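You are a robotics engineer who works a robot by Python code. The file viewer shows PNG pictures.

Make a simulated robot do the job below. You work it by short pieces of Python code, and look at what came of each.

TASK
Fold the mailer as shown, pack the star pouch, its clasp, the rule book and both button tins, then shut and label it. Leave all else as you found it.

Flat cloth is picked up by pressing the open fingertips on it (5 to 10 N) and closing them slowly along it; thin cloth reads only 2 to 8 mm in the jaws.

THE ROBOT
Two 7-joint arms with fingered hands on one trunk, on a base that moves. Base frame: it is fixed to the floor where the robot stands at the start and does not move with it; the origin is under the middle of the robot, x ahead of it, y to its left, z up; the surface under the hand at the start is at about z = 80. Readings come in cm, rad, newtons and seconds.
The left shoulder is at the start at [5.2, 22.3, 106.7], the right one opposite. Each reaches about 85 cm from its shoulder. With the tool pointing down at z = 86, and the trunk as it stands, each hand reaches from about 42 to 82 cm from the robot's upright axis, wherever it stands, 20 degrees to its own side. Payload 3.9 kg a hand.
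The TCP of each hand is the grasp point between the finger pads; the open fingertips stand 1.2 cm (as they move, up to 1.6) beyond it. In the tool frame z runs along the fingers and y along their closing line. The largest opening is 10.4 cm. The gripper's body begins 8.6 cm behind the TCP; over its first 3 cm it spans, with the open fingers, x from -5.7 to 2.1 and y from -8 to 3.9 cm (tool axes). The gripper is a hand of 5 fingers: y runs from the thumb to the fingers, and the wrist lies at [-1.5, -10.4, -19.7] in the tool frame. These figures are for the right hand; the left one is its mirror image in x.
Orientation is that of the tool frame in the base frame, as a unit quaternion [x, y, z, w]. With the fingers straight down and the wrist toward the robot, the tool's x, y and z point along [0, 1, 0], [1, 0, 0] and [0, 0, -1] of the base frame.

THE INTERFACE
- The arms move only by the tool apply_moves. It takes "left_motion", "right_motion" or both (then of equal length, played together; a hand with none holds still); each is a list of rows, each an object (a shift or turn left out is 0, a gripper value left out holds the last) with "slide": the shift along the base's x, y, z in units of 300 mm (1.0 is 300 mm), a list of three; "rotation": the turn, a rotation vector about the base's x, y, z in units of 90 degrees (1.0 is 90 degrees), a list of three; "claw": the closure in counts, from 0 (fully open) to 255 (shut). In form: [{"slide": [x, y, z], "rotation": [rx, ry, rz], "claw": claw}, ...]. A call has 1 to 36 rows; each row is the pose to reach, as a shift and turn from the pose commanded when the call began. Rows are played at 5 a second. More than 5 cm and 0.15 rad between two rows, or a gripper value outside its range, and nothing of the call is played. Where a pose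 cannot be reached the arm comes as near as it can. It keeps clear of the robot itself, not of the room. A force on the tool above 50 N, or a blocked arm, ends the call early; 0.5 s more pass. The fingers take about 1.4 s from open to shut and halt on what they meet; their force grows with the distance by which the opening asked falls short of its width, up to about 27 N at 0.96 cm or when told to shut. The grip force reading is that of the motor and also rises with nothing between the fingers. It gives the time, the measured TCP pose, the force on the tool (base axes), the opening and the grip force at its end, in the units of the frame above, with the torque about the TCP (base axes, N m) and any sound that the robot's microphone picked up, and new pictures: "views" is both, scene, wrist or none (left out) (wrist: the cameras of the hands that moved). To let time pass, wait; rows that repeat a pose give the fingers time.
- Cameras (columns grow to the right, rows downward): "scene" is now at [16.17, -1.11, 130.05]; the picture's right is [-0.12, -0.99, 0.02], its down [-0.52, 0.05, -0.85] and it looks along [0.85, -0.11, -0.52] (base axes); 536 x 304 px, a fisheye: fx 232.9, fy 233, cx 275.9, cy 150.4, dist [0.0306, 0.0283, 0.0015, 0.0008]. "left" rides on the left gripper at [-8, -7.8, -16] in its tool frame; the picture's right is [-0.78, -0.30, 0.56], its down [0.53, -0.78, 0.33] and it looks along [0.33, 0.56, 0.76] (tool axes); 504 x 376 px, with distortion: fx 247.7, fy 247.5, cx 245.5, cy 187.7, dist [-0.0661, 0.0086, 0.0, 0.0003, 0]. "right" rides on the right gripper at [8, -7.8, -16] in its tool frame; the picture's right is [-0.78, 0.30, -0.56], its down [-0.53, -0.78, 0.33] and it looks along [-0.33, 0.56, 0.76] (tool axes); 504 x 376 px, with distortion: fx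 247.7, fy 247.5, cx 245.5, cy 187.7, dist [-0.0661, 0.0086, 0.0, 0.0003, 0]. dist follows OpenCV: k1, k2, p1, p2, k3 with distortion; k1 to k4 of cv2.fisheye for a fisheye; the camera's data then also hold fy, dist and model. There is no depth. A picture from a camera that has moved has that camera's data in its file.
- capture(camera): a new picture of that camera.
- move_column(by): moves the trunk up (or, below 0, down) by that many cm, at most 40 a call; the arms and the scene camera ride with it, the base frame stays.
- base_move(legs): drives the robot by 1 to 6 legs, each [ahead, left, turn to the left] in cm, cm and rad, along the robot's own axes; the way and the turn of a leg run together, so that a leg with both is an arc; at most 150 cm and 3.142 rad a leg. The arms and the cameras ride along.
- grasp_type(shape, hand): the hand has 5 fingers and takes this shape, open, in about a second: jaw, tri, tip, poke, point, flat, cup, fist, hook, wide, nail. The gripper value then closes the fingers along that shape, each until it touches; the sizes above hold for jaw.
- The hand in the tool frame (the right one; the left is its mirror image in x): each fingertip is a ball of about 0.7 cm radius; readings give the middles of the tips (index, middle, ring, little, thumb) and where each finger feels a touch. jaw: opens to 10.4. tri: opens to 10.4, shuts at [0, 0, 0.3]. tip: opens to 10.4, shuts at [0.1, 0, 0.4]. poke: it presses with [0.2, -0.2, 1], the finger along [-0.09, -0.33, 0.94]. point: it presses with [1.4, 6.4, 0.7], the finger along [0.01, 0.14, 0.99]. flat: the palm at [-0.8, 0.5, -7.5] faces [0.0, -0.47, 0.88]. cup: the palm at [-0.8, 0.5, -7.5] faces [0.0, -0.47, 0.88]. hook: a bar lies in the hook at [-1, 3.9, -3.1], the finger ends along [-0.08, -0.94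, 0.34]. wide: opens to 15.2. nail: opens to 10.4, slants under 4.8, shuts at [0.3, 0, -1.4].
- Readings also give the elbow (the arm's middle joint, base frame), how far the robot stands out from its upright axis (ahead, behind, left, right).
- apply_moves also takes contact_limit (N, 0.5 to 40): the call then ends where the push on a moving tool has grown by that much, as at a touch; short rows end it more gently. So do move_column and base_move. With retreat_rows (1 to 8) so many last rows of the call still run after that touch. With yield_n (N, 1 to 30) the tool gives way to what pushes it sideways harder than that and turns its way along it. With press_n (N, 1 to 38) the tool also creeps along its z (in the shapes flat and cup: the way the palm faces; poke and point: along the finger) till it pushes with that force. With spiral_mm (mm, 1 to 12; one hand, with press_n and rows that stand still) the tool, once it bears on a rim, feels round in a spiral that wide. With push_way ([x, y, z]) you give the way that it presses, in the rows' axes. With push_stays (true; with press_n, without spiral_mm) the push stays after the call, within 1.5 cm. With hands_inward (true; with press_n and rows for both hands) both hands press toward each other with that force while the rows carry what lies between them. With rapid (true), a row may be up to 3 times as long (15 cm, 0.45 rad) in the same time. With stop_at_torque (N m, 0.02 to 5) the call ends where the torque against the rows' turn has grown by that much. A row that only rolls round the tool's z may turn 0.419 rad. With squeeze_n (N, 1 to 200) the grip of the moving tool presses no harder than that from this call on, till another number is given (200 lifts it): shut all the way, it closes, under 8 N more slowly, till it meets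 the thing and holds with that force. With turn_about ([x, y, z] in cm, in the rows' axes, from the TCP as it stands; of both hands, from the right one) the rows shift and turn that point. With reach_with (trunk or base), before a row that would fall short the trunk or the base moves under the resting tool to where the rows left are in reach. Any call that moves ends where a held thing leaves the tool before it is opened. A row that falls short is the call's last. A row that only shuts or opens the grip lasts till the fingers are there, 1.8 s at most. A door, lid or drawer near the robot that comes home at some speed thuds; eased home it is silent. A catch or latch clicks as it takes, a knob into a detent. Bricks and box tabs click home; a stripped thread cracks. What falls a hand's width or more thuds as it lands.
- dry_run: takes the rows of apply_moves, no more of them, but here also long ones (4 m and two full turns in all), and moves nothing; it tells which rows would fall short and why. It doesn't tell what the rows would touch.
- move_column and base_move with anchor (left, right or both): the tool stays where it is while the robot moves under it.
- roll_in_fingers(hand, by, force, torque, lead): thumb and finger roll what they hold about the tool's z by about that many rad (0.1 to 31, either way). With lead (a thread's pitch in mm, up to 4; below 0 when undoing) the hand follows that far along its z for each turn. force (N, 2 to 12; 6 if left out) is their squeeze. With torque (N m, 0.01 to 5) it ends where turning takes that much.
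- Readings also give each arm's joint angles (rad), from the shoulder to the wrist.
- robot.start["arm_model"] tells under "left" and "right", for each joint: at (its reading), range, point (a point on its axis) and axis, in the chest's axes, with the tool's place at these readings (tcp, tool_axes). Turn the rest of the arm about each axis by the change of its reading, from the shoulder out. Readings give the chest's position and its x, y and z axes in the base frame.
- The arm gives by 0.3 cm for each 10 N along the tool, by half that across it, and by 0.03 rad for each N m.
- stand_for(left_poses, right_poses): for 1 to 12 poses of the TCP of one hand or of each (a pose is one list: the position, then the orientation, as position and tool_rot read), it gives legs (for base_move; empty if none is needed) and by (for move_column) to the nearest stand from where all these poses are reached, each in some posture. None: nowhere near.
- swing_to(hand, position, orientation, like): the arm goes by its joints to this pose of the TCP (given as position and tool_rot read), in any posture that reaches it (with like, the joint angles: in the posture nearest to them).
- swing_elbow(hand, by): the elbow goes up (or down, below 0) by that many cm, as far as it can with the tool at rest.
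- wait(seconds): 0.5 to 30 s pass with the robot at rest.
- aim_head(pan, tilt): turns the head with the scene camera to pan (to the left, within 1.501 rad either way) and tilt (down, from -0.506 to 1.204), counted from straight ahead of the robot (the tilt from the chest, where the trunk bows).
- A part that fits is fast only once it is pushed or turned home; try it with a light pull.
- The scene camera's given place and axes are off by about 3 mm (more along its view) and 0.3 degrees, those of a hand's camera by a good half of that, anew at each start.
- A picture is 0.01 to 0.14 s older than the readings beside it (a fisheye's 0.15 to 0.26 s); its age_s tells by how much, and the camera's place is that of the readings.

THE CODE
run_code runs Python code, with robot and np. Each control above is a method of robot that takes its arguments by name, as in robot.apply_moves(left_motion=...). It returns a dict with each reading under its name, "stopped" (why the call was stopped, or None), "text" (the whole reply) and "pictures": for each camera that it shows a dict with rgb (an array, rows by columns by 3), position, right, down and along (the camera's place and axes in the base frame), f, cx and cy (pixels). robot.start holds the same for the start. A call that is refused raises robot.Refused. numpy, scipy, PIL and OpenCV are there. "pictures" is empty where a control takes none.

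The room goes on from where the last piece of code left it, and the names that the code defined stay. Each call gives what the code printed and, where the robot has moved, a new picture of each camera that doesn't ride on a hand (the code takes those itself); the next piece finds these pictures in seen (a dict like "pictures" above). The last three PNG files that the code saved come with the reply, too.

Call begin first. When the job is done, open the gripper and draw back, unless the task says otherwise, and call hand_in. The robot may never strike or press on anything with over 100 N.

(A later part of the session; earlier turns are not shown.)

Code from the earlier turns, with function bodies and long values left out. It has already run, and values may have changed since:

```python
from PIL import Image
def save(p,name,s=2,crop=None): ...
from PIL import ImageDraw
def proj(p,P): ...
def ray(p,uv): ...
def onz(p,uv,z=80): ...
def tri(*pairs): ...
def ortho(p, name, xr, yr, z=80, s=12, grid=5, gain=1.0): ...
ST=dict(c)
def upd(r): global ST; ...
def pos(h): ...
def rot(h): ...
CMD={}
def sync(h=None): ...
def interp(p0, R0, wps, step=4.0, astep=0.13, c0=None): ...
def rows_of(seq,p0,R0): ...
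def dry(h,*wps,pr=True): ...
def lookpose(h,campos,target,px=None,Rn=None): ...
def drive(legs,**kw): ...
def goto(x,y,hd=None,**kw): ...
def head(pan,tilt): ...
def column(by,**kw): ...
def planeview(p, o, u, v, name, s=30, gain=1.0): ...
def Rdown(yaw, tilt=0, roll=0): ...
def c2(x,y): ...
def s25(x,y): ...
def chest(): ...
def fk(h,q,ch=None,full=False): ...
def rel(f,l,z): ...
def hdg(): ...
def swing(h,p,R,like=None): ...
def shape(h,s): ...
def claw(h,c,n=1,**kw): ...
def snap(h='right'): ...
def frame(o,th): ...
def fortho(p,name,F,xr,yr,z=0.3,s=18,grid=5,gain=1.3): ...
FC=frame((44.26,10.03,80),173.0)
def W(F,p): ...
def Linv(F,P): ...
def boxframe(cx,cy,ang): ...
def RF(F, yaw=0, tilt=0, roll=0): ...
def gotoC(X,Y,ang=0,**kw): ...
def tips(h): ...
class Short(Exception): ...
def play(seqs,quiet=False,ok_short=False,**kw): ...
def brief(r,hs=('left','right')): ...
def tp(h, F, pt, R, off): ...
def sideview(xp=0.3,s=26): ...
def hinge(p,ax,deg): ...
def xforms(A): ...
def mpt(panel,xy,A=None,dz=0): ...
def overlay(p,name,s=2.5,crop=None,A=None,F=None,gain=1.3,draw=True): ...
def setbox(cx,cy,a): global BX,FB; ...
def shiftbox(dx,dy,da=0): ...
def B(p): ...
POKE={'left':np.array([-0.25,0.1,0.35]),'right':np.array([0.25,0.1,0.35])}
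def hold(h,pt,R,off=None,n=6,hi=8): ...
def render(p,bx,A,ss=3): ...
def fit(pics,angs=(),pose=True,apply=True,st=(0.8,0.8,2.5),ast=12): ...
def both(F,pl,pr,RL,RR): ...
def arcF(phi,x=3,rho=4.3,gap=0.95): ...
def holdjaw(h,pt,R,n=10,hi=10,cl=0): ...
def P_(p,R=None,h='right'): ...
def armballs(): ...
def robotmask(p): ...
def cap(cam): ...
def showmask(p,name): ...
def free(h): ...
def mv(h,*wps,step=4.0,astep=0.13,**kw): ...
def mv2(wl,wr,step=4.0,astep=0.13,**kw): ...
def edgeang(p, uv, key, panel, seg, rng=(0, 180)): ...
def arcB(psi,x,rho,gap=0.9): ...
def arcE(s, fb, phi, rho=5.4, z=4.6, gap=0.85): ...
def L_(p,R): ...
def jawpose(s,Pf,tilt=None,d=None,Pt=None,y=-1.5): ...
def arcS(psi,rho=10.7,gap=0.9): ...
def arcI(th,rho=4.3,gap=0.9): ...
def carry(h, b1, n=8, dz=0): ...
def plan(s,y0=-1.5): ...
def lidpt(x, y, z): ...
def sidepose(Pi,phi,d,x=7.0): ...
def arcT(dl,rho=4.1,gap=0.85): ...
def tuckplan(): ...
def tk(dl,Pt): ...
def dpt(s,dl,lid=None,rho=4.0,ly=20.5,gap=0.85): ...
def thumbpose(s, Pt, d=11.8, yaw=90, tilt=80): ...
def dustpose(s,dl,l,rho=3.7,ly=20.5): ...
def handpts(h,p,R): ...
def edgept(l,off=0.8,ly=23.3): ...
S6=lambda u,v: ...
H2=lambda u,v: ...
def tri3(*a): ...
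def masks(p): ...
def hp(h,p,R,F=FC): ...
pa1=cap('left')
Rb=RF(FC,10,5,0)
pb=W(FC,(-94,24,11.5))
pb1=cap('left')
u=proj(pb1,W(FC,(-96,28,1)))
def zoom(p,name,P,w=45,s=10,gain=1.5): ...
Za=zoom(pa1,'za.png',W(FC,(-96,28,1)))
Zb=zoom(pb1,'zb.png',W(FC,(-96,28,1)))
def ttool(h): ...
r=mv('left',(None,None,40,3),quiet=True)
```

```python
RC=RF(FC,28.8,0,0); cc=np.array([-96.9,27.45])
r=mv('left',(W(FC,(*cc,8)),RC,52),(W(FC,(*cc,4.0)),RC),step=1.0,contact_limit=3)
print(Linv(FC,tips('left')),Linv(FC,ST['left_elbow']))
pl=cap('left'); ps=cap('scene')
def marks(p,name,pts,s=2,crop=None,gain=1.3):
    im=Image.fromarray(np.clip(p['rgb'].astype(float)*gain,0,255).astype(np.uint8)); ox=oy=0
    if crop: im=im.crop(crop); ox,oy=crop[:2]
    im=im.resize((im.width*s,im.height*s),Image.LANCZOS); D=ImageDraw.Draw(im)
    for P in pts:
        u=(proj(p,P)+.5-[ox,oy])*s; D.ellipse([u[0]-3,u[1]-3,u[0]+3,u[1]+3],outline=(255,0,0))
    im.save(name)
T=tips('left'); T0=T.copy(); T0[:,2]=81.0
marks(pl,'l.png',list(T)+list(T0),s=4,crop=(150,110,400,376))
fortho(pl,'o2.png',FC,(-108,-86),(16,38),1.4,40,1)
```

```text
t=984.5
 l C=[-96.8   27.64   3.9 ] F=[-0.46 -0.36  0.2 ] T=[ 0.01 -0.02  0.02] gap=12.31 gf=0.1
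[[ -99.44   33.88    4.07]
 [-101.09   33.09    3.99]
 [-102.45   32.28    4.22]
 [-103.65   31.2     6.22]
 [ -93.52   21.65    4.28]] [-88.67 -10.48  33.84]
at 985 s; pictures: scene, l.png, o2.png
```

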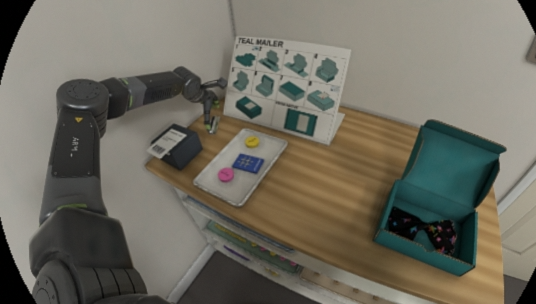

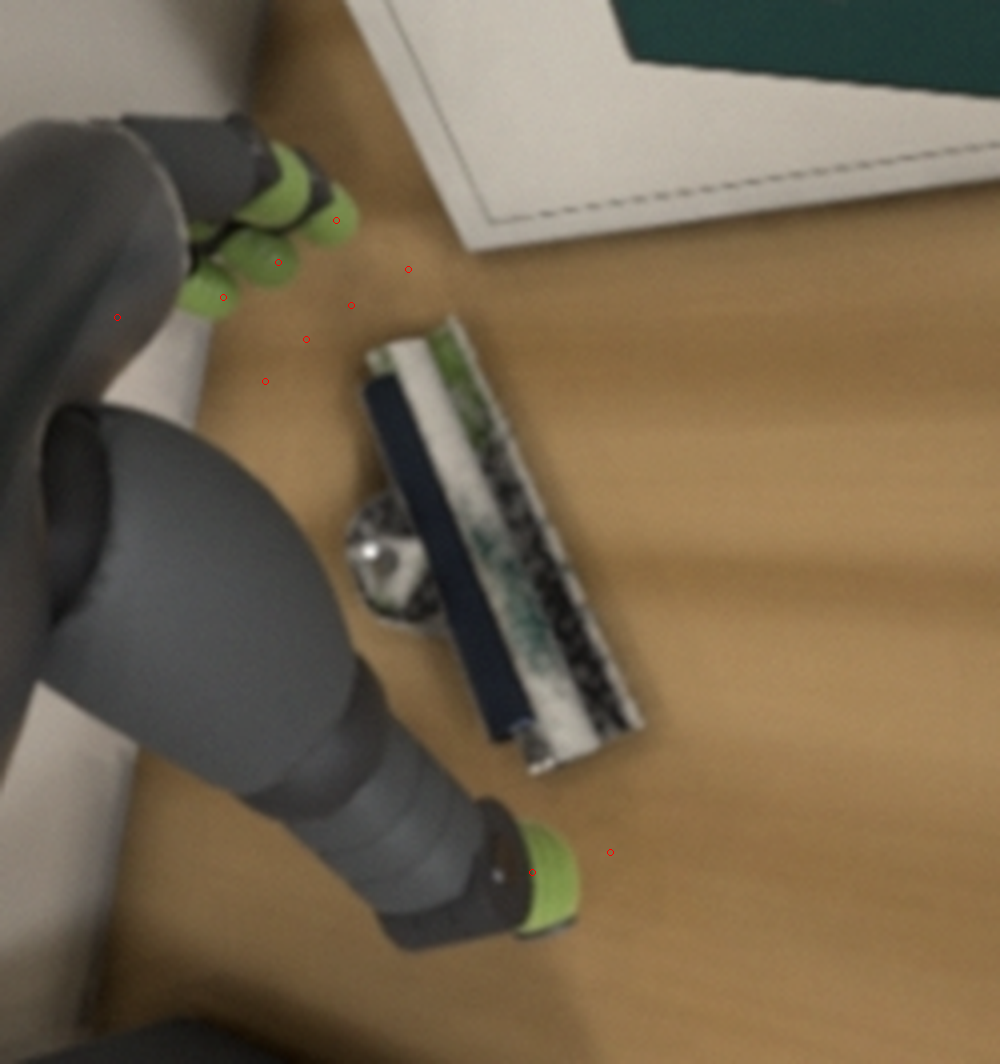

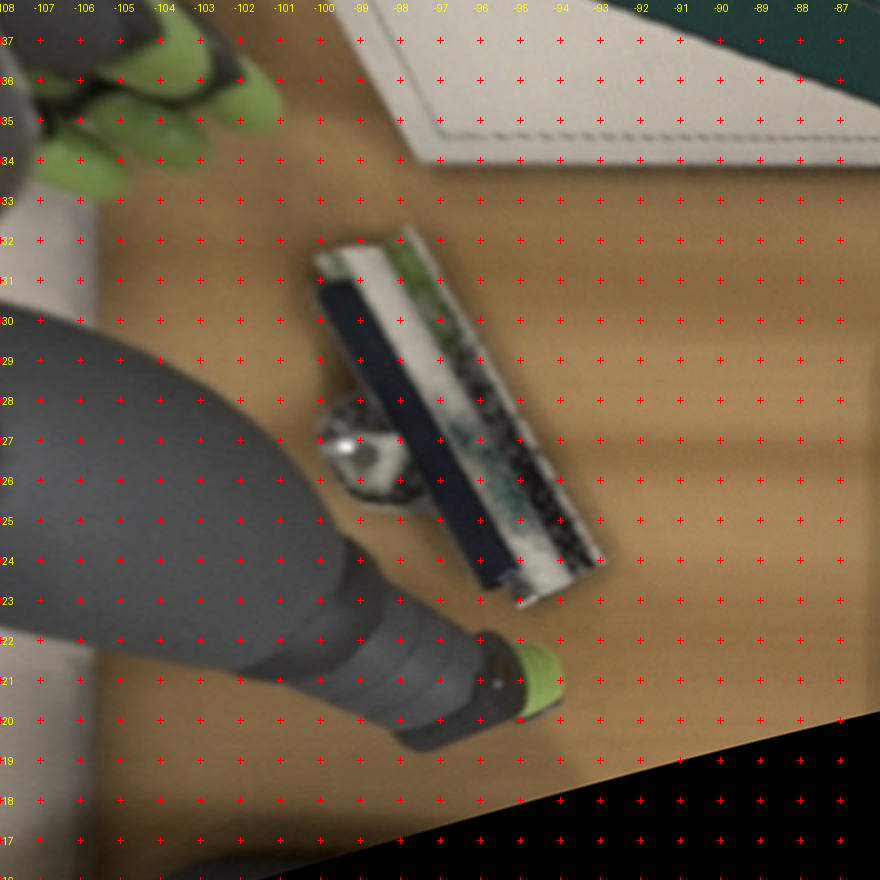

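```python
r=mv('left',(W(FC,(-96.8,27.5,1.3)),RC),step=0.5,contact_limit=3)
r=mv('left',*[(None,None,c_,1) for c_ in (60,68,76,84,92,100,110)],(None,None,130,4),squeeze_n=9)
print(Linv(FC,tips('left')))
p0=CMD['left'][0]
r=mv('left',(p0+[0,0,3],None),step=0.6)
pl=cap('left'); marks(pl,'l.png',[],s=4,crop=(150,110,400,376))
```

```text
t=986.1
 l C=[-96.88  27.39   1.45] F=[-0.63  0.22 -1.  ] T=[0.01 0.01 0.02] gap=12.31 gf=0.1
t=990.7
 l C=[-96.96  27.35   1.48] F=[-0.45  0.35  1.9 ] T=[ 0.1   0.03 -0.02] gap=9.13 gf=8.7
  # left_mean force: [-0.13, -0.1, 0.43]
  # left_touch: [[-0.23, 5.53, 0.91], [1.12, 5.1, 0.42], -, -, [-0.07, -4.36, 0.42]]
  # right_mean force: [-0.04, -0.02, 0.04]
[[ -98.93   32.      1.02]
 [-100.61   31.5     1.13]
 [-101.73   30.18    1.45]
 [-103.1    29.65    2.98]
 [ -94.6    23.13    1.08]]
t=991.8 STOP stopped in row 4 (left hand): the held thing left the tool; the comman
 l C=[-96.94  27.3    2.59] F=[ 0.31 -0.87  0.4 ] T=[ 0.02 -0.01  0.02] gap=7.05 gf=9.0
Traceback (most recent call last):
  File "code151", line 5, in <module>
    r=mv('left',(p0+[0,0,3],None),step=0.6)
  File "code61", line 6, in mv
    return play({h:interp(*CMD[h],wps,step,astep)},**kw)
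  File "code41", line 19, in play
    brief(r,tuple(seqs)); raise Short()
                          ^^^^^^^^^^^^^
Short
at 992 s; pictures: scene
```

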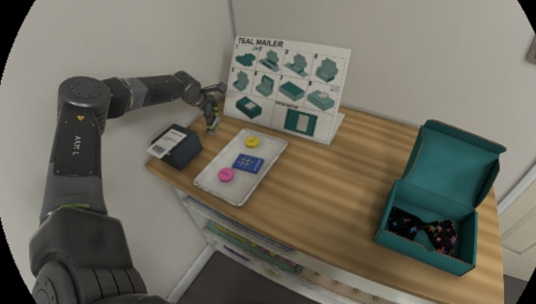

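```python
print(Linv(FC,tips('left')))
pl=cap('left'); marks(pl,'l0.png',[],s=4,crop=(150,110,400,376))
r=mv('left',(None,None,60,3),(pos('left')+[0,0,2.5],None),step=0.8)
pl=cap('left'); marks(pl,'l.png',[],s=4,crop=(150,110,400,376))
fortho(pl,'o2.png',FC,(-108,-86),(16,38),1.0,40,1)
```

```text
[[ -98.33   31.13    2.08]
 [-100.14   30.86    2.17]
 [-101.56   29.93    2.6 ]
 [-102.94   29.24    3.94]
 [ -95.18   24.35    2.12]]
t=994.4
 l C=[-96.79  27.28   5.12] F=[ 0.1  -0.79  0.2 ] T=[ 0.03 -0.01  0.01] gap=11.59 gf=0.0
at 994 s; pictures: scene, l0.png, l.png, o2.png
```

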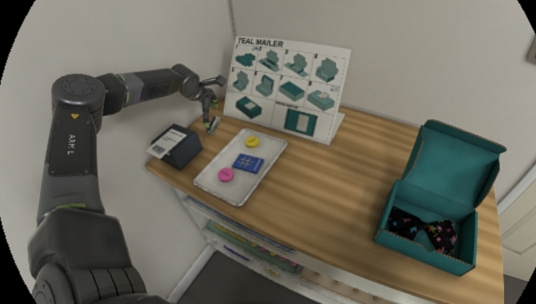

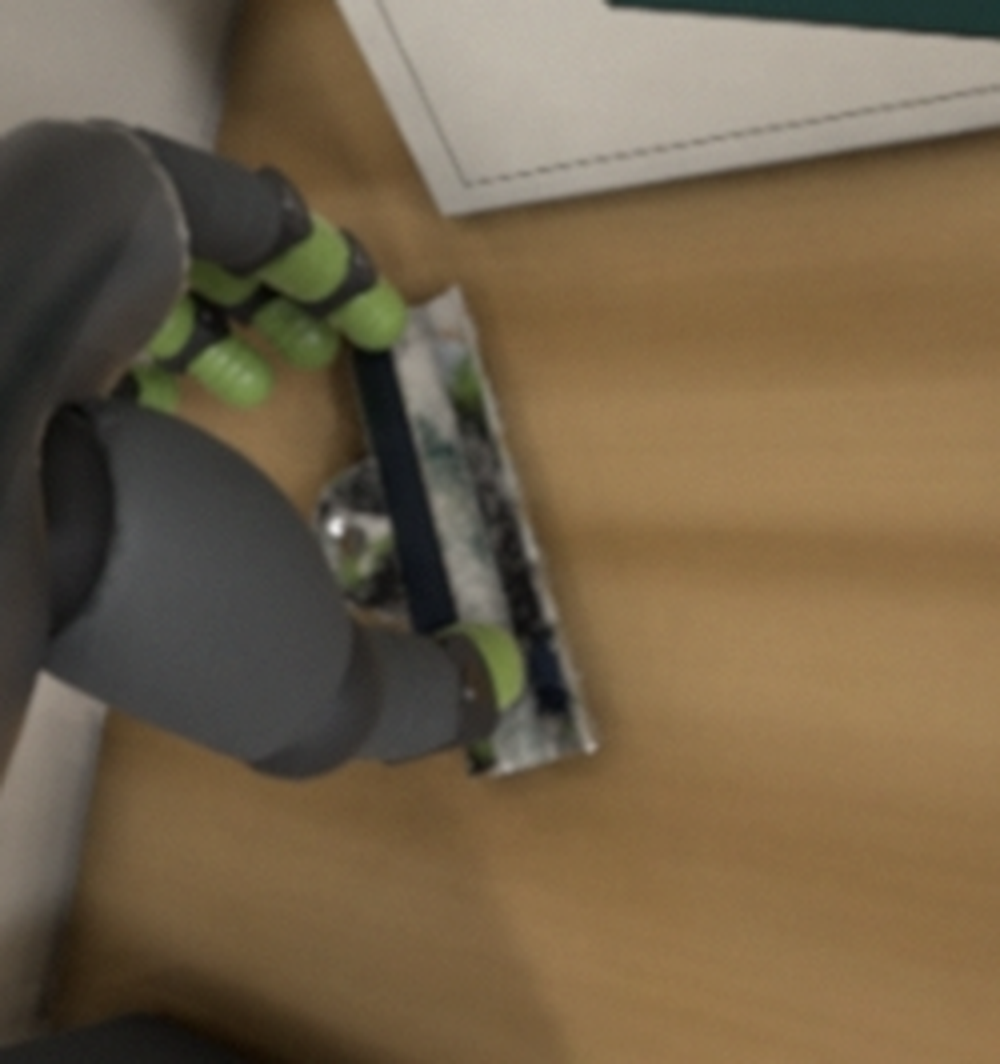

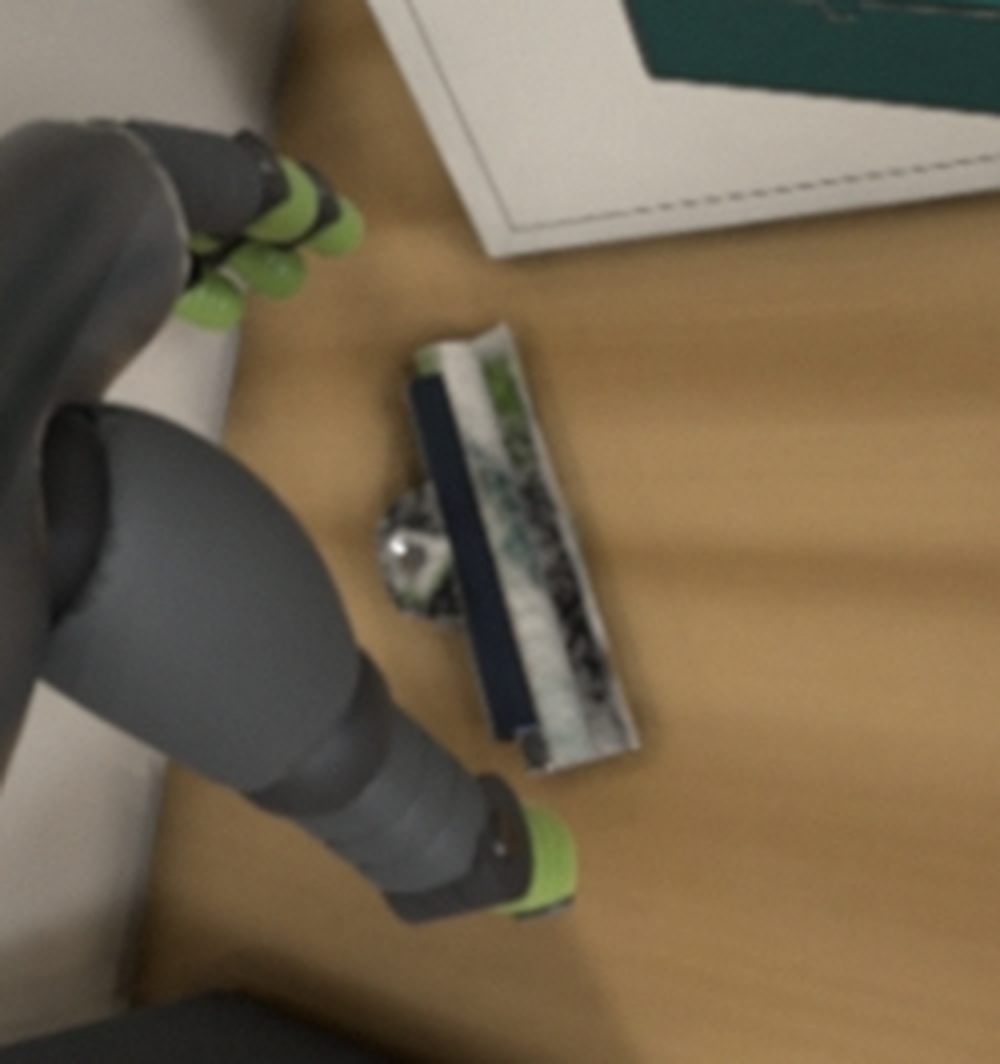

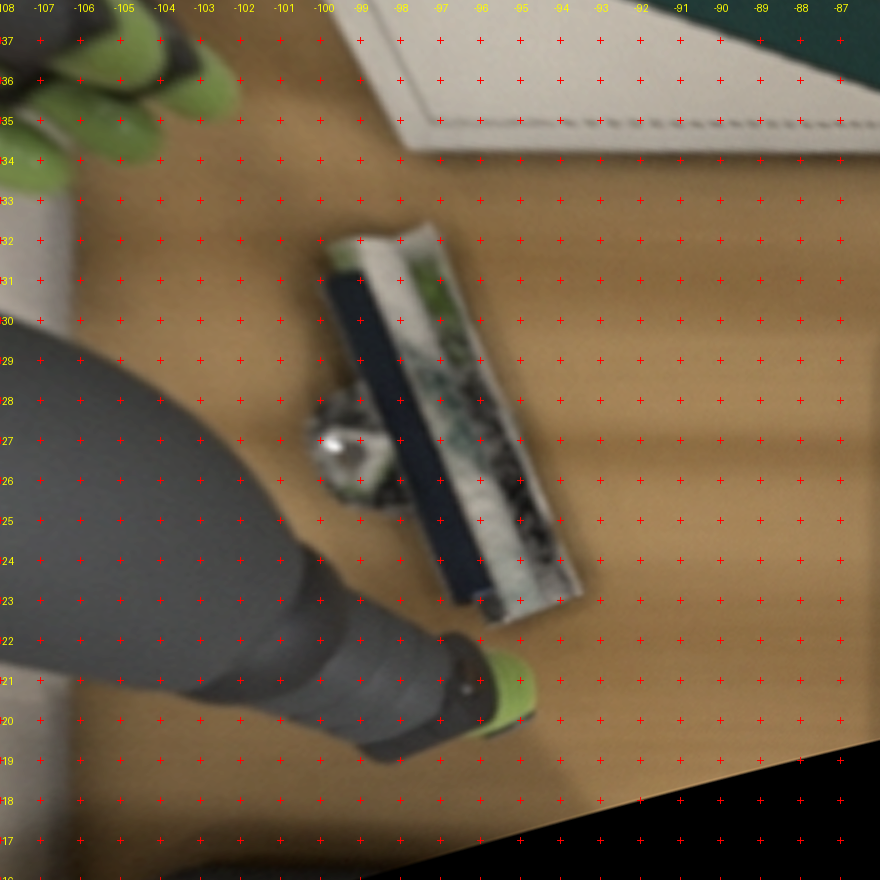

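```python
r=mv('left',(W(FC,(-94,23,11)),RF(FC,20,0,0)),step=2,quiet=True,squeeze_n=200)
shape('left','poke'); print(ttool('left').round(2))
for ro in (-12,12): print(ro,hp('left',W(FC,(-98,23,1.2)),RF(FC,15,5,ro))[[4,6,8,10,11]])
```

```text
left poke [[-0.08, 0.74, 0.57], [0.9, -0.43, -4.16], [2.56, -0.74, -4.98], [3.79, -0.93, -5.7], [-0.85, -0.01, -3.93]] 0.01 [134.82, -24.16, 90.85] None
[[-0.08  0.74  0.57]
 [ 0.9  -0.43 -4.16]
 [ 2.56 -0.74 -4.98]
 [ 3.79 -0.93 -5.7 ]
 [-0.85 -0.01 -3.93]]
-12 [[-105.84   26.73    4.4 ]
 [-105.99   24.11    8.73]
 [-103.24   12.3    10.64]
 [-100.05    9.95   19.2 ]
 [ -91.13   15.35   17.79]]
12 [[-104.03   27.21    6.82]
 [-102.41   25.07   11.1 ]
 [ -98.88   13.47   13.01]
 [ -92.53   11.96   19.82]
 [ -85.     16.99   14.46]]
at 997 s; pictures: scene
```

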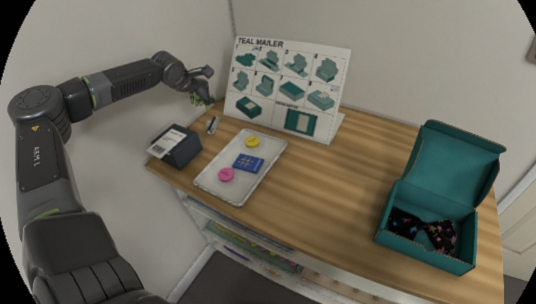

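```python
RQ=RF(FC,15,0,12)
def pk(x,y,z): return tp('left',FC,(x,y,z),RQ,POKE['left'])
c0=np.array([-97.0,27.3]); a0=21
def fing(th,lat=-1.45):
    a=np.radians(a0+th); u=np.array([-np.sin(a),np.cos(a)]); n=np.array([np.cos(a),np.sin(a)])
    a_=np.radians(a0); piv=c0+2.1*np.array([-np.sin(a_),np.cos(a_)])+np.array([1.0,-1.2])*th/70
    return piv-5.7*u+lat*n
f0=fing(0,-2.4); print(f0,[fing(t).round(1).tolist() for t in range(0,71,10)])
r=mv('left',pk(*f0,8),pk(*f0,3),step=1.5,contact_limit=4,quiet=True); print(ttool('left')[0])
r=mv('left',pk(*f0,0.6),step=0.3,contact_limit=2)
z0=Linv(FC,tips('left'))[0]; print(z0)
pl=cap('left'); marks(pl,'l.png',[],s=4,crop=(150,110,400,376))
```

```text
[-97.95  23.08] [[-97.1, 23.4], [-95.9, 23.5], [-94.8, 23.7], [-93.8, 24.0], [-92.9, 24.5], [-92.1, 25.2], [-91.5, 25.9], [-91.0, 26.7]]
[-0.2   0.04  0.29]
t=1004.3 STOP stopped in row 9 (left hand): the force on the tool changed by as much
 l C=[-98.07  23.09   1.24] F=[ 0.2   0.83 -1.  ] T=[-0.02  0.02 -0.02] gap=0.01 gf=0.1
  # left_touch: [[-0.55, 0.39, 1.16], -, -, -, -]
[-97.8   23.15   0.9 ]
at 1004 s; pictures: scene, l.png
```

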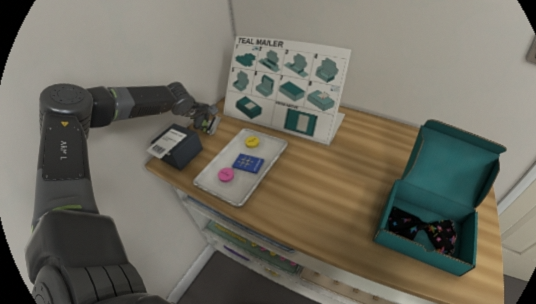

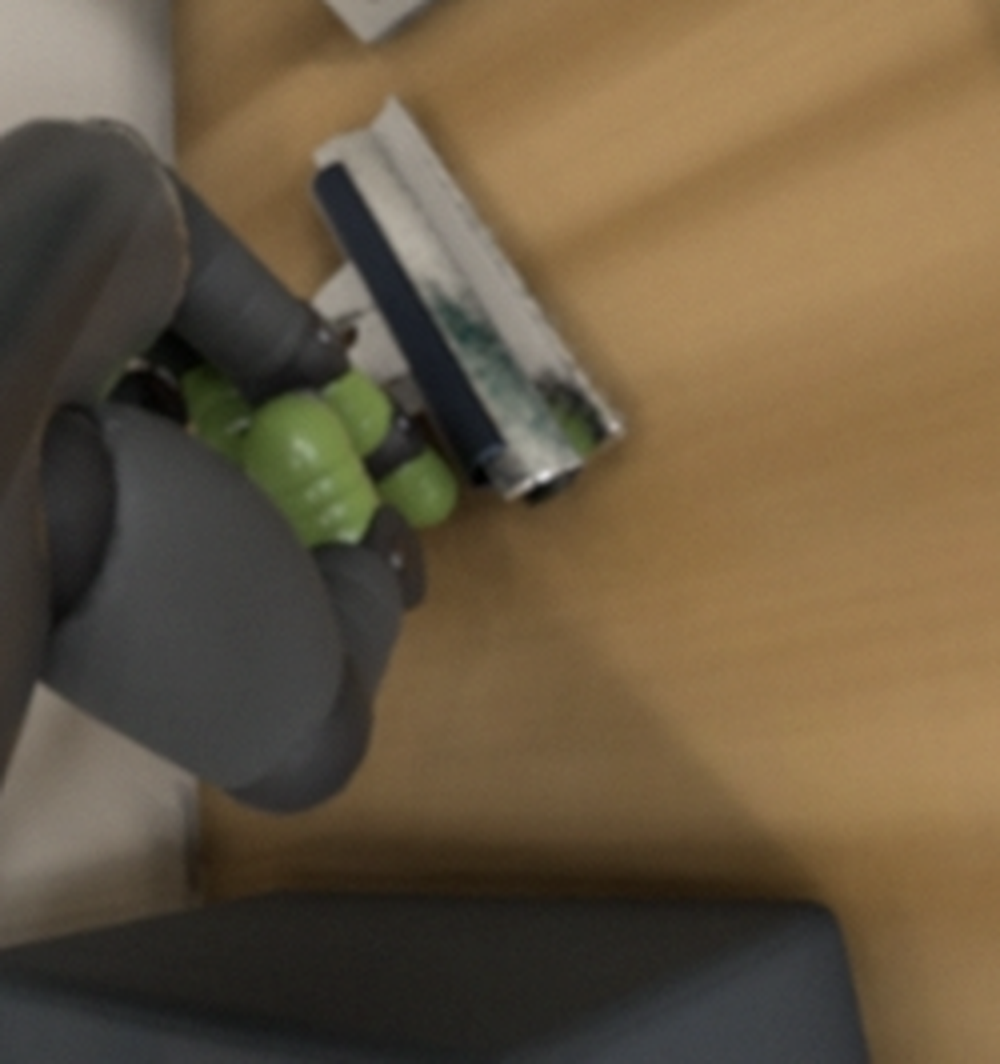

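```python
def fing(th,lat=-1.45):
    a=np.radians(a0+th); u=np.array([-np.sin(a),np.cos(a)]); n=np.array([np.cos(a),np.sin(a)])
    a_=np.radians(a0); piv=c0+2.1*np.array([-np.sin(a_),np.cos(a_)])+np.array([1.0,-1.0])*th/70
    return piv-5.2*u+lat*n
r=mv('left',pk(*f0,1.05),*[pk(*fing(t),1.0) for t in range(0,71,10)],step=0.5)
pl=cap('left'); marks(pl,'l.png',[],s=4,crop=(150,110,400,376))
r=mv('left',pk(*(fing(70)+[0,-1]),1.2),pk(*(fing(70)+[0,-2]),7),step=1,quiet=True)
pl=cap('left'); fortho(pl,'o2.png',FC,(-108,-86),(16,38),0.9,40,1)
```

```text
t=1008.9
 l C=[-91.71  26.85   1.36] F=[-0.2  -0.02 -0.1 ] T=[ 0.01  0.02 -0.03] gap=0.01 gf=0.1
at 1011 s; pictures: scene, l.png, o2.png
```

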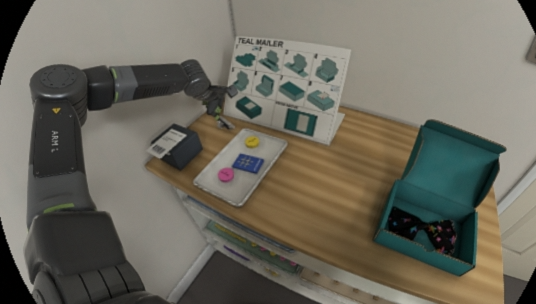

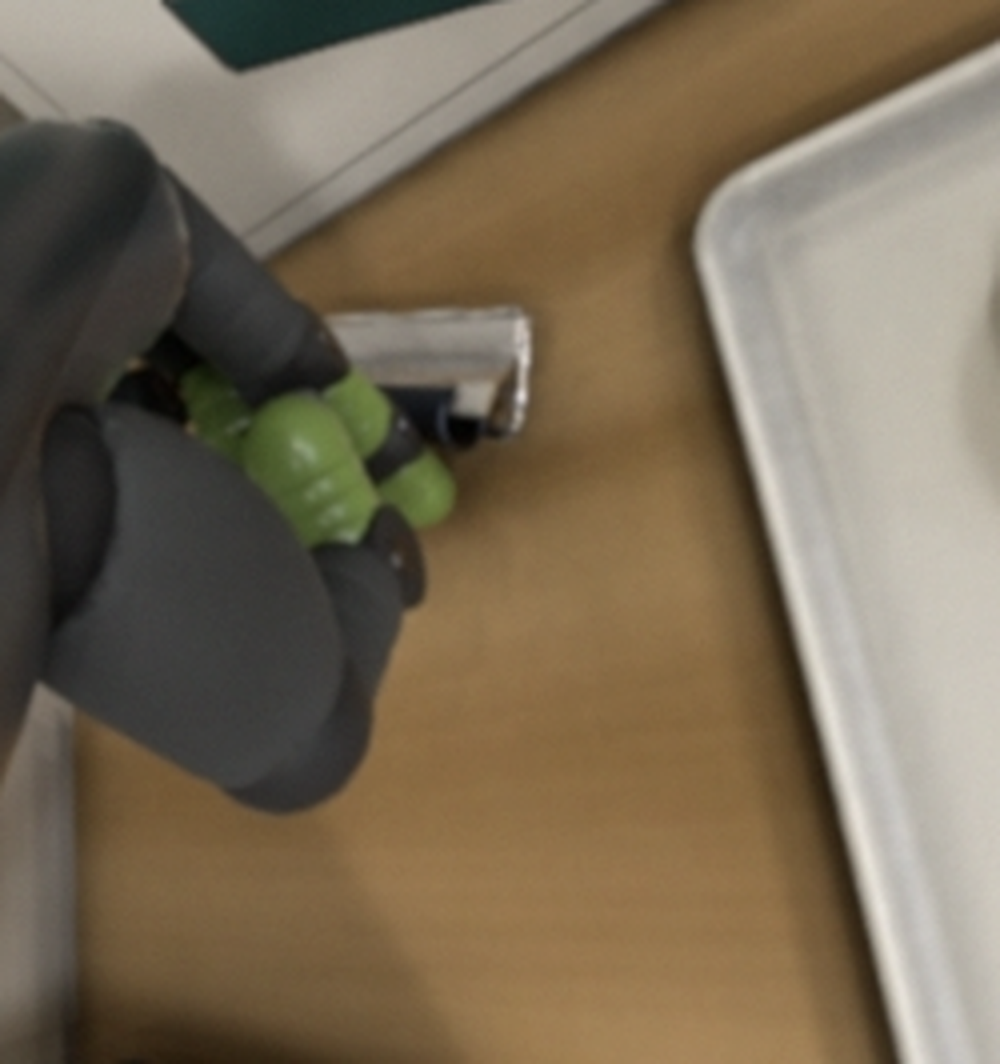

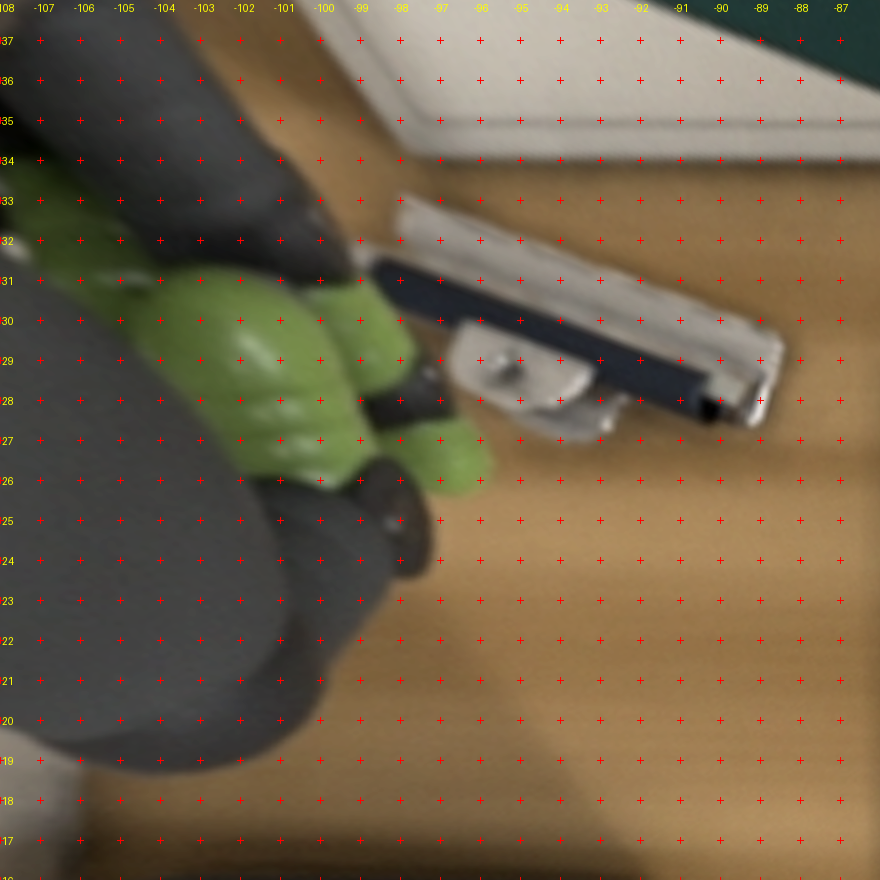

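```python
RQ=RF(FC,0,20,0)
g0=np.array([-93.15,32.75])
print(hp('left',*pk(*g0,1.0))[[4,5,6,7,8,9,10]])
r=mv('left',pk(-93,29,7),pk(*g0,4),step=1.2,contact_limit=3,quiet=True)
r=mv('left',pk(*g0,0.6),step=0.3,contact_limit=2)
print(Linv(FC,tips('left'))[0])
pl=cap('left'); marks(pl,'l.png',[],s=4,crop=(150,110,400,376))
```

```text
[[-99.2   36.81   7.11]
 [-91.    36.81   7.11]
 [-99.1   33.26  10.71]
 [-91.3   33.26  10.71]
 [-99.1   21.05   9.46]
 [-91.3   21.05   9.46]
 [-94.9   16.03  16.25]]
t=1016.6
 l C=[-93.16  32.55   2.88] F=[-0.27 -0.24  0.7 ] T=[-0.01 -0.01  0.02] gap=0.01 gf=0.1
  # left hand out of reach, approached as far as the arm can: row 6 (row 6: joint 1, 5 at its end (1 is at the shoulder); short by 0.4 cm and 0.0 rad)
Traceback (most recent call last):
  File "code156", line 5, in <module>
    r=mv('left',pk(*g0,0.6),step=0.3,contact_limit=2)
  File "code61", line 6, in mv
    return play({h:interp(*CMD[h],wps,step,astep)},**kw)
  File "code41", line 16, in play
    brief(r,tuple(seqs)); raise Short()
                          ^^^^^^^^^^^^^
Short
at 1017 s; pictures: scene
```

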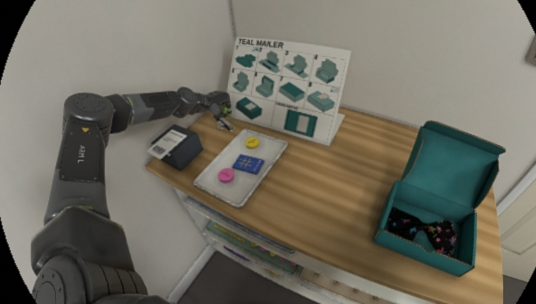

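```python
AM=robot.start['arm_model']['left']; print(ST['left_joint angles']); print([j['range'] for j in AM['joints']] if 'joints' in AM else AM)
print(ST['chest position'],ST['chest axes'],ST['trunk travel left (down, up)'])
for yw,tl,ro in ((15,15,0),(15,10,8),(0,10,0),(0,20,10),(25,20,0)):
    RQ=RF(FC,yw,tl,ro); print(yw,tl,ro); dry('left',pk(*g0,2.8),pk(*g0,0.8),pk(g0[0]-0.8,g0[1]-5,0.9))
```

```text
[-1.18, 2.079, 0.712, 1.101, 2.817, -0.141, -0.867]
{'at': [1.15035, 0.62256, -0.64682, 2.22913, 0.79692, -2.01149, 0.96587], 'range': [[-1.15192, 2.96706], [-0.40143, 2.56563], [-2.56563, 2.56563], [0.03491, 2.51327], [-2.86234, 2.86234], [-2.00713, 2.00713], [-3.00197, 3.00197]], 'point': [[3.78, 15.38, 0.04], [3.78, 22.33, 0.03], [11.07, 28.06, -3.21], [29.39, 40.45, -9.61], [31.9, 33.58, -2.97], [33.05, 18.28, 10.72], [36.98, 18.28, 6.87]], 'axis': [[0.0, -1.0, 0.0003], [0.4063, 0.0002, 0.9137], [-0.7423, -0.583, 0.3302], [0.1803, -0.6485, -0.7396], [-0.0563, 0.7439, -0.666], [-0.5762, -0.5689, -0.5868], [-0.7135, 0.0, 0.7007]], 'slides': [False, False, False, False, False, False, False], 'tcp': [46.3, 16.78, -7.24], 'tool_axes': [[-0.0002, 1.0, -0.0002], [0.989, 0.0002, 0.1481], [0.1481, -0.0001, -0.989]]}
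[86.93, 36.59, 108.69] [[-0.1202, -0.9846, -0.1273], [0.9926, -0.1212, -0.0002], [-0.0152, -0.1263, 0.9919]] [-20.2, 18.9]
15 15 0
left 3 rows: every row is in reach
left fingertips at the last pose, as now bent (base frame): [[134.3, -28.9, 81.0], [135.1, -27.0, 85.7], [136.6, -26.3, 86.4], [137.8, -25.7, 87.0], [133.7, -27.4, 85.1]]
15 10 8
left 3 rows: every row is in reach
left fingertips at the last pose, as now bent (base frame): [[134.3, -28.9, 81.0], [134.5, -27.5, 86.0], [135.9, -26.9, 86.9], [136.9, -26.4, 87.7], [133.1, -27.9, 85.2]]
0 10 0
left 3 rows: every row is in reach
left fingertips at the last pose, as now bent (base frame): [[134.3, -28.9, 81.0], [135.5, -27.7, 85.9], [137.2, -27.5, 86.6], [138.4, -27.3, 87.2], [134.0, -27.7, 85.3]]
0 20 10
left 3 rows: every row is in reach
left fingertips at the last pose, as now bent (base frame): [[134.3, -28.9, 81.0], [134.8, -26.8, 85.7], [136.3, -26.4, 86.6], [137.5, -26.1, 87.4], [133.4, -26.9, 84.9]]
25 20 0
left 3 rows: left hand would fall short: row 2, 3 (row 2: joint 2, 5 at its end (1 is at the shoulder); short by 1.0 cm and 0.035 rad; another posture of the arm reaches the last pose; with reach_with the robot looks for a place from which the rows are in reach)
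left fingertips at the last pose, as now bent (base frame): [[134.3, -28.9, 81.0], [134.6, -26.5, 85.5], [136.0, -25.5, 86.2], [137.0, -24.7, 86.8], [133.3, -27.2, 85.0]]
at 1017 s; pictures: scene
```

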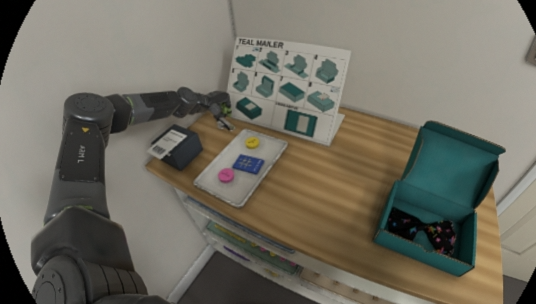

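```python
RQ=RF(FC,0,20,10)
r=mv('left',pk(*g0,2.8),step=0.6,astep=0.06,contact_limit=3,quiet=True)
r=mv('left',pk(*g0,0.6),step=0.3,contact_limit=2)
zt=Linv(FC,tips('left'))[0]; print(zt)
pl=cap('left'); marks(pl,'l.png',[],s=4,crop=(150,110,400,376))
```

```text
t=1019.8
 l C=[-93.39  32.73   0.95] F=[-0.36  0.46  2.2 ] T=[ 0.02 -0.02 -0.03] gap=0.01 gf=0.1
  # left_touch: [[-0.39, 0.46, 1.06], -, -, -, -]
[-93.23  32.91   0.67]
at 1020 s; pictures: scene, l.png
```

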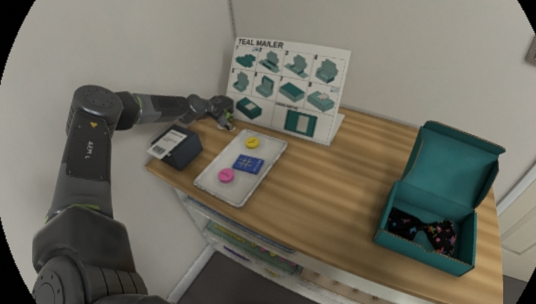

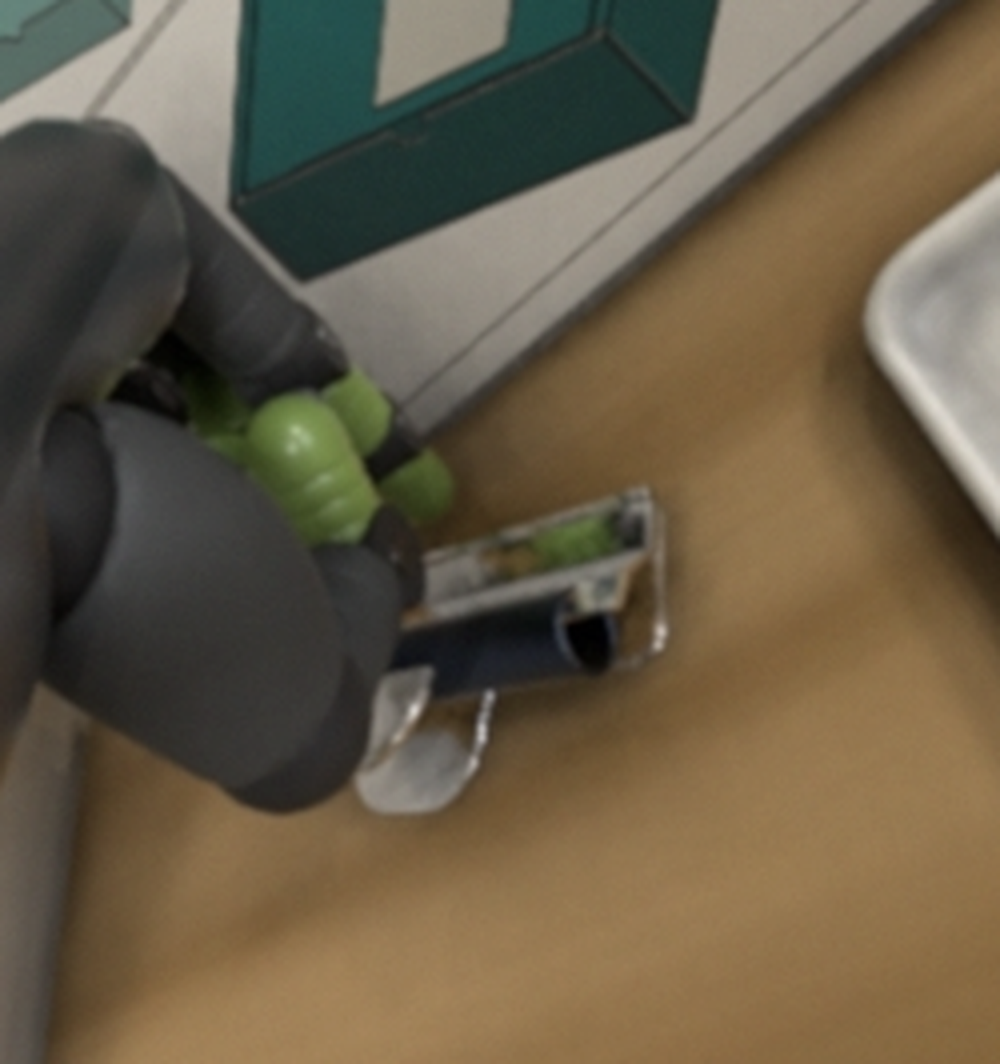

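```python
r=mv('left',pk(*g0,0.9),pk(g0[0]-0.7,g0[1]-5.2,0.9),step=0.5)
r=mv('left',pk(g0[0]-0.7,g0[1]-4.4,1.2),pk(g0[0]-0.7,g0[1]-4.4,5),step=0.8,quiet=True)
r=mv('left',(W(FC,(-96,26,9)),RF(FC,0,0,0)),step=1.5,quiet=True)
shape('left','tri')
r=mv('left',(None,None,100,5),quiet=True); print(ttool('left').round(2),r['left_finger_gap'])
pl=cap('left'); fortho(pl,'o2.png',FC,(-106,-84),(16,38),0.9,40,1); marks(pl,'l.png',[],s=4,crop=(150,110,400,376))
```

```text
t=1022.6
 l C=[-94.24  27.41   1.11] F=[ 0.31 -0.06  0.1 ] T=[0.   0.   0.01] gap=0.01 gf=0.1
left tri [[-0.72, 5.3, 0.38], [0.95, 5.25, 0.4], [2.45, -0.73, -5.46], [3.62, -0.94, -6.25], [0.05, -5.61, 0.16]] 9.46 [136.38, -27.51, 89.03] None
[[-0.76  3.91  0.37]
 [ 0.97  3.85  0.44]
 [ 2.45 -0.73 -5.46]
 [ 3.62 -0.94 -6.25]
 [-0.04 -3.94  0.31]] 6.34
at 1029 s; pictures: scene, o2.png, l.png
```

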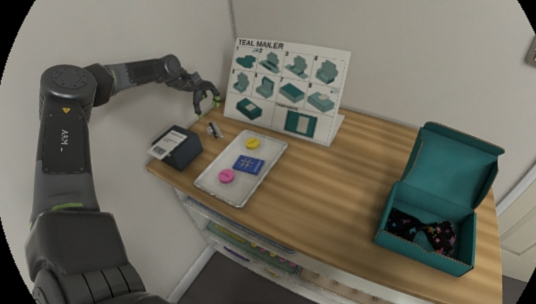

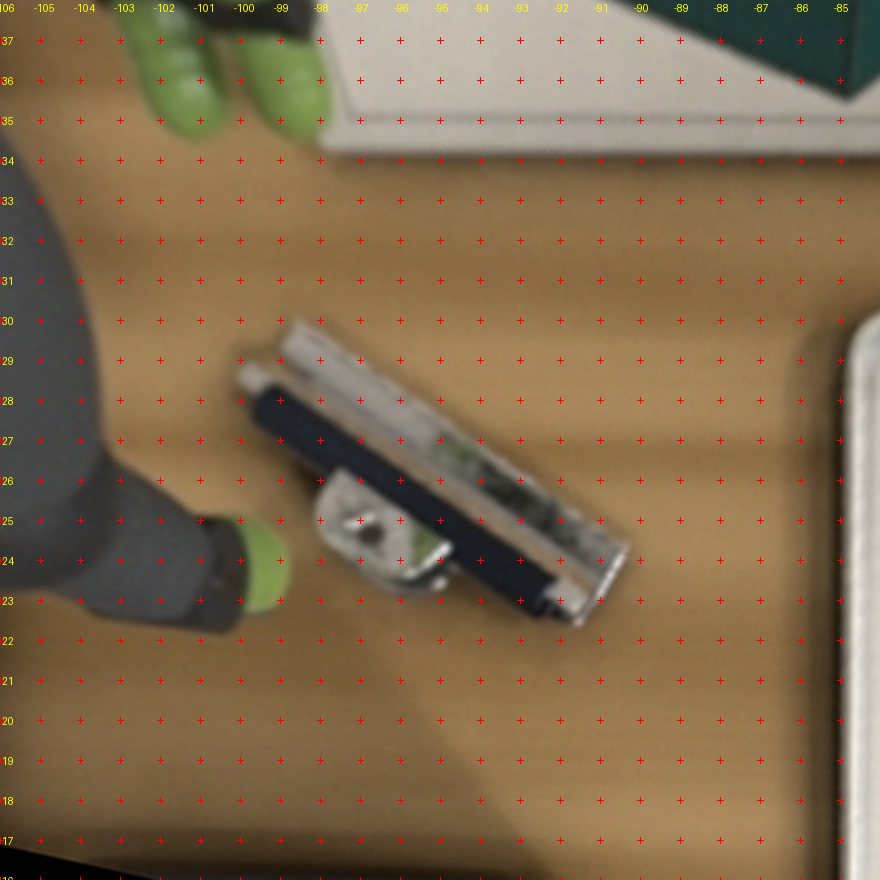

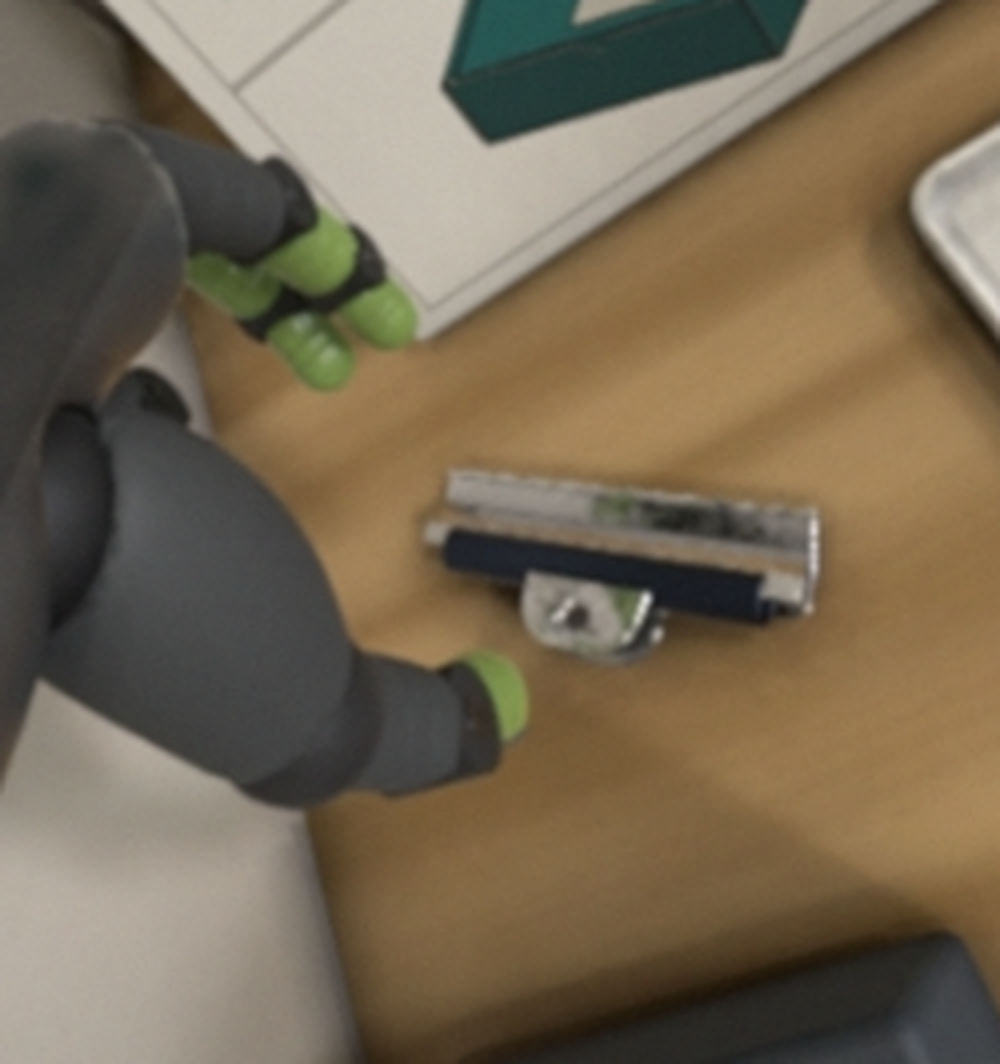

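```python
RC=RF(FC,-21,0,3); cc=np.array([-96.0,25.7])
print(hp('left',W(FC,(*cc,1.2)),RC)[[6,8,10]])
dry('left',(W(FC,(*cc,5)),RC),(W(FC,(*cc,1.0)),RC),(W(FC,(*cc,10)),RC))
r=mv('left',(W(FC,(*cc,4.0)),RC,100),step=1.2,astep=0.08,contact_limit=3,quiet=True)
r=mv('left',(W(FC,(*cc,0.7)),RC),step=0.3,contact_limit=2.5)
print(Linv(FC,tips('left')),Linv(FC,ST['left_elbow']))
pl=cap('left'); marks(pl,'l.png',[],s=4,crop=(150,110,400,376))
```

```text
[[ -99.5    31.22   10.09]
 [-103.61   20.05   13.08]
 [-100.16   16.16   20.95]]
left 3 rows: every row is in reach
left fingertips at the last pose, as now bent (base frame): [[134.0, -30.2, 89.5], [135.5, -31.0, 89.6], [138.8, -27.6, 95.6], [139.9, -27.9, 96.3], [138.4, -23.7, 89.7]]
t=1033.8 STOP stopped in row 11 (left hand): the force on the tool changed by as muc
 l C=[-96.04  25.65   1.14] F=[-0.41 -0.76  0.9 ] T=[ 0.02 -0.03  0.03] gap=6.29 gf=0.0
  # left_touch: [[-1.29, 4.07, 1.22], -, -, -, -]
[[-93.89  28.99   0.7 ]
 [-95.59  29.6    0.76]
 [-98.3   25.72   6.73]
 [-99.43  25.92   7.58]
 [-97.43  21.96   0.82]] [-88.98  -9.86  31.69]
at 1034 s; pictures: scene, l.png
```

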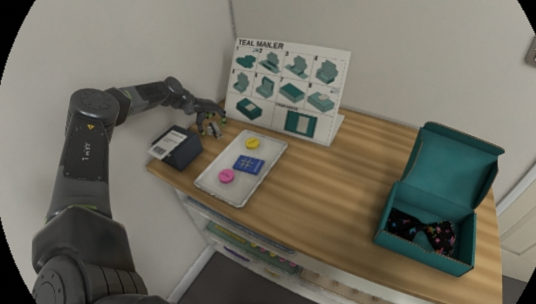

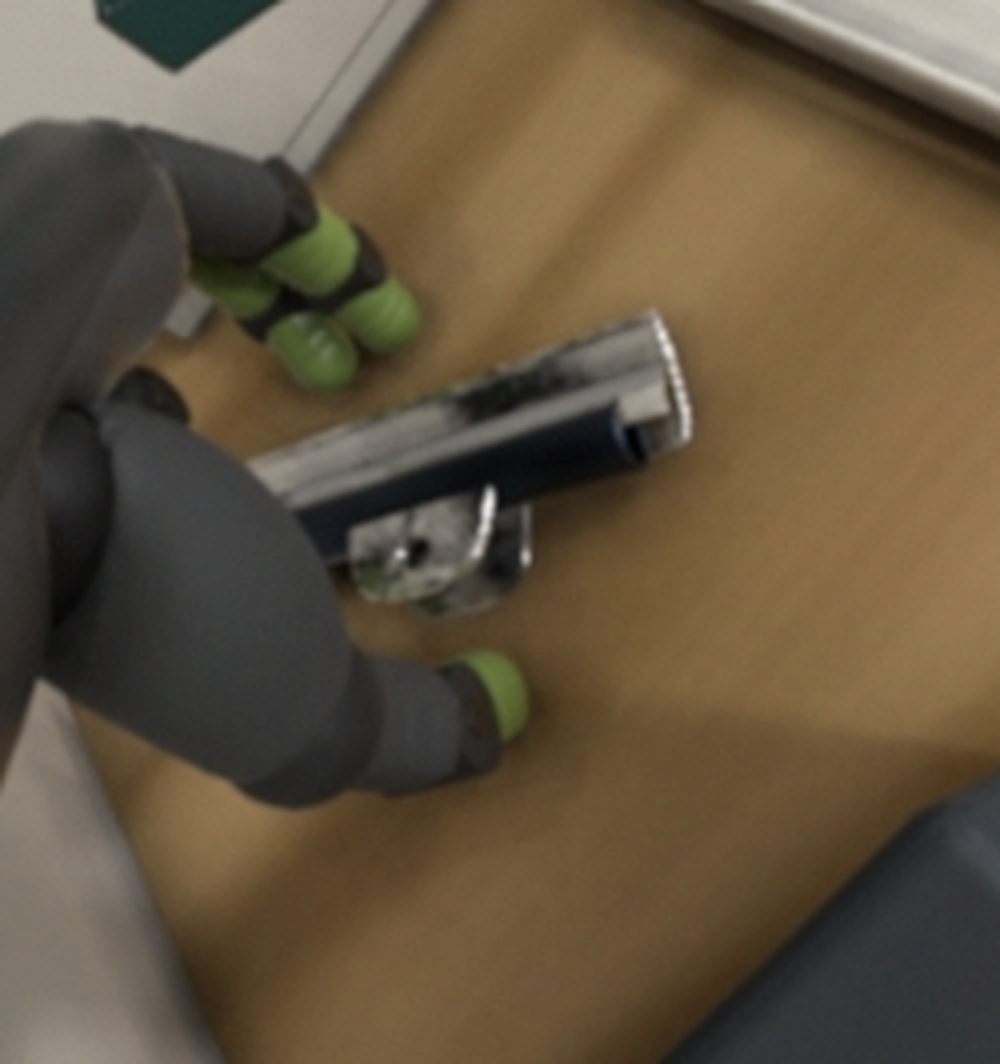

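```python
sync('left')
r=mv('left',*[(None,None,c_,1) for c_ in (108,116,124,132,140,148,156,164,172,180)],(None,None,200,4),squeeze_n=8)
print(Linv(FC,tips('left')))
pl=cap('left'); marks(pl,'l.png',[],s=4,crop=(150,110,400,376))
```

```text
t=1036.8
 l C=[-96.07  25.71   1.44] F=[-1.72  0.9   4.4 ] T=[ 0.07 -0.02 -0.06] gap=3.5 gf=7.8
  # left_mean force: [0.2, -0.06, 2.59]
  # left_touch: [[-0.79, 2.18, 1.03], [1.17, 2.72, 1.1], -, -, [-0.1, -1.91, -0.04]]
  # right_mean force: [0.03, 0.03, 0.06]
[[-94.5   27.42   1.09]
 [-95.87  28.6    1.15]
 [-98.18  26.12   8.17]
 [-99.36  26.34   8.68]
 [-96.78  23.75   1.15]]
at 1037 s; pictures: scene, l.png
```

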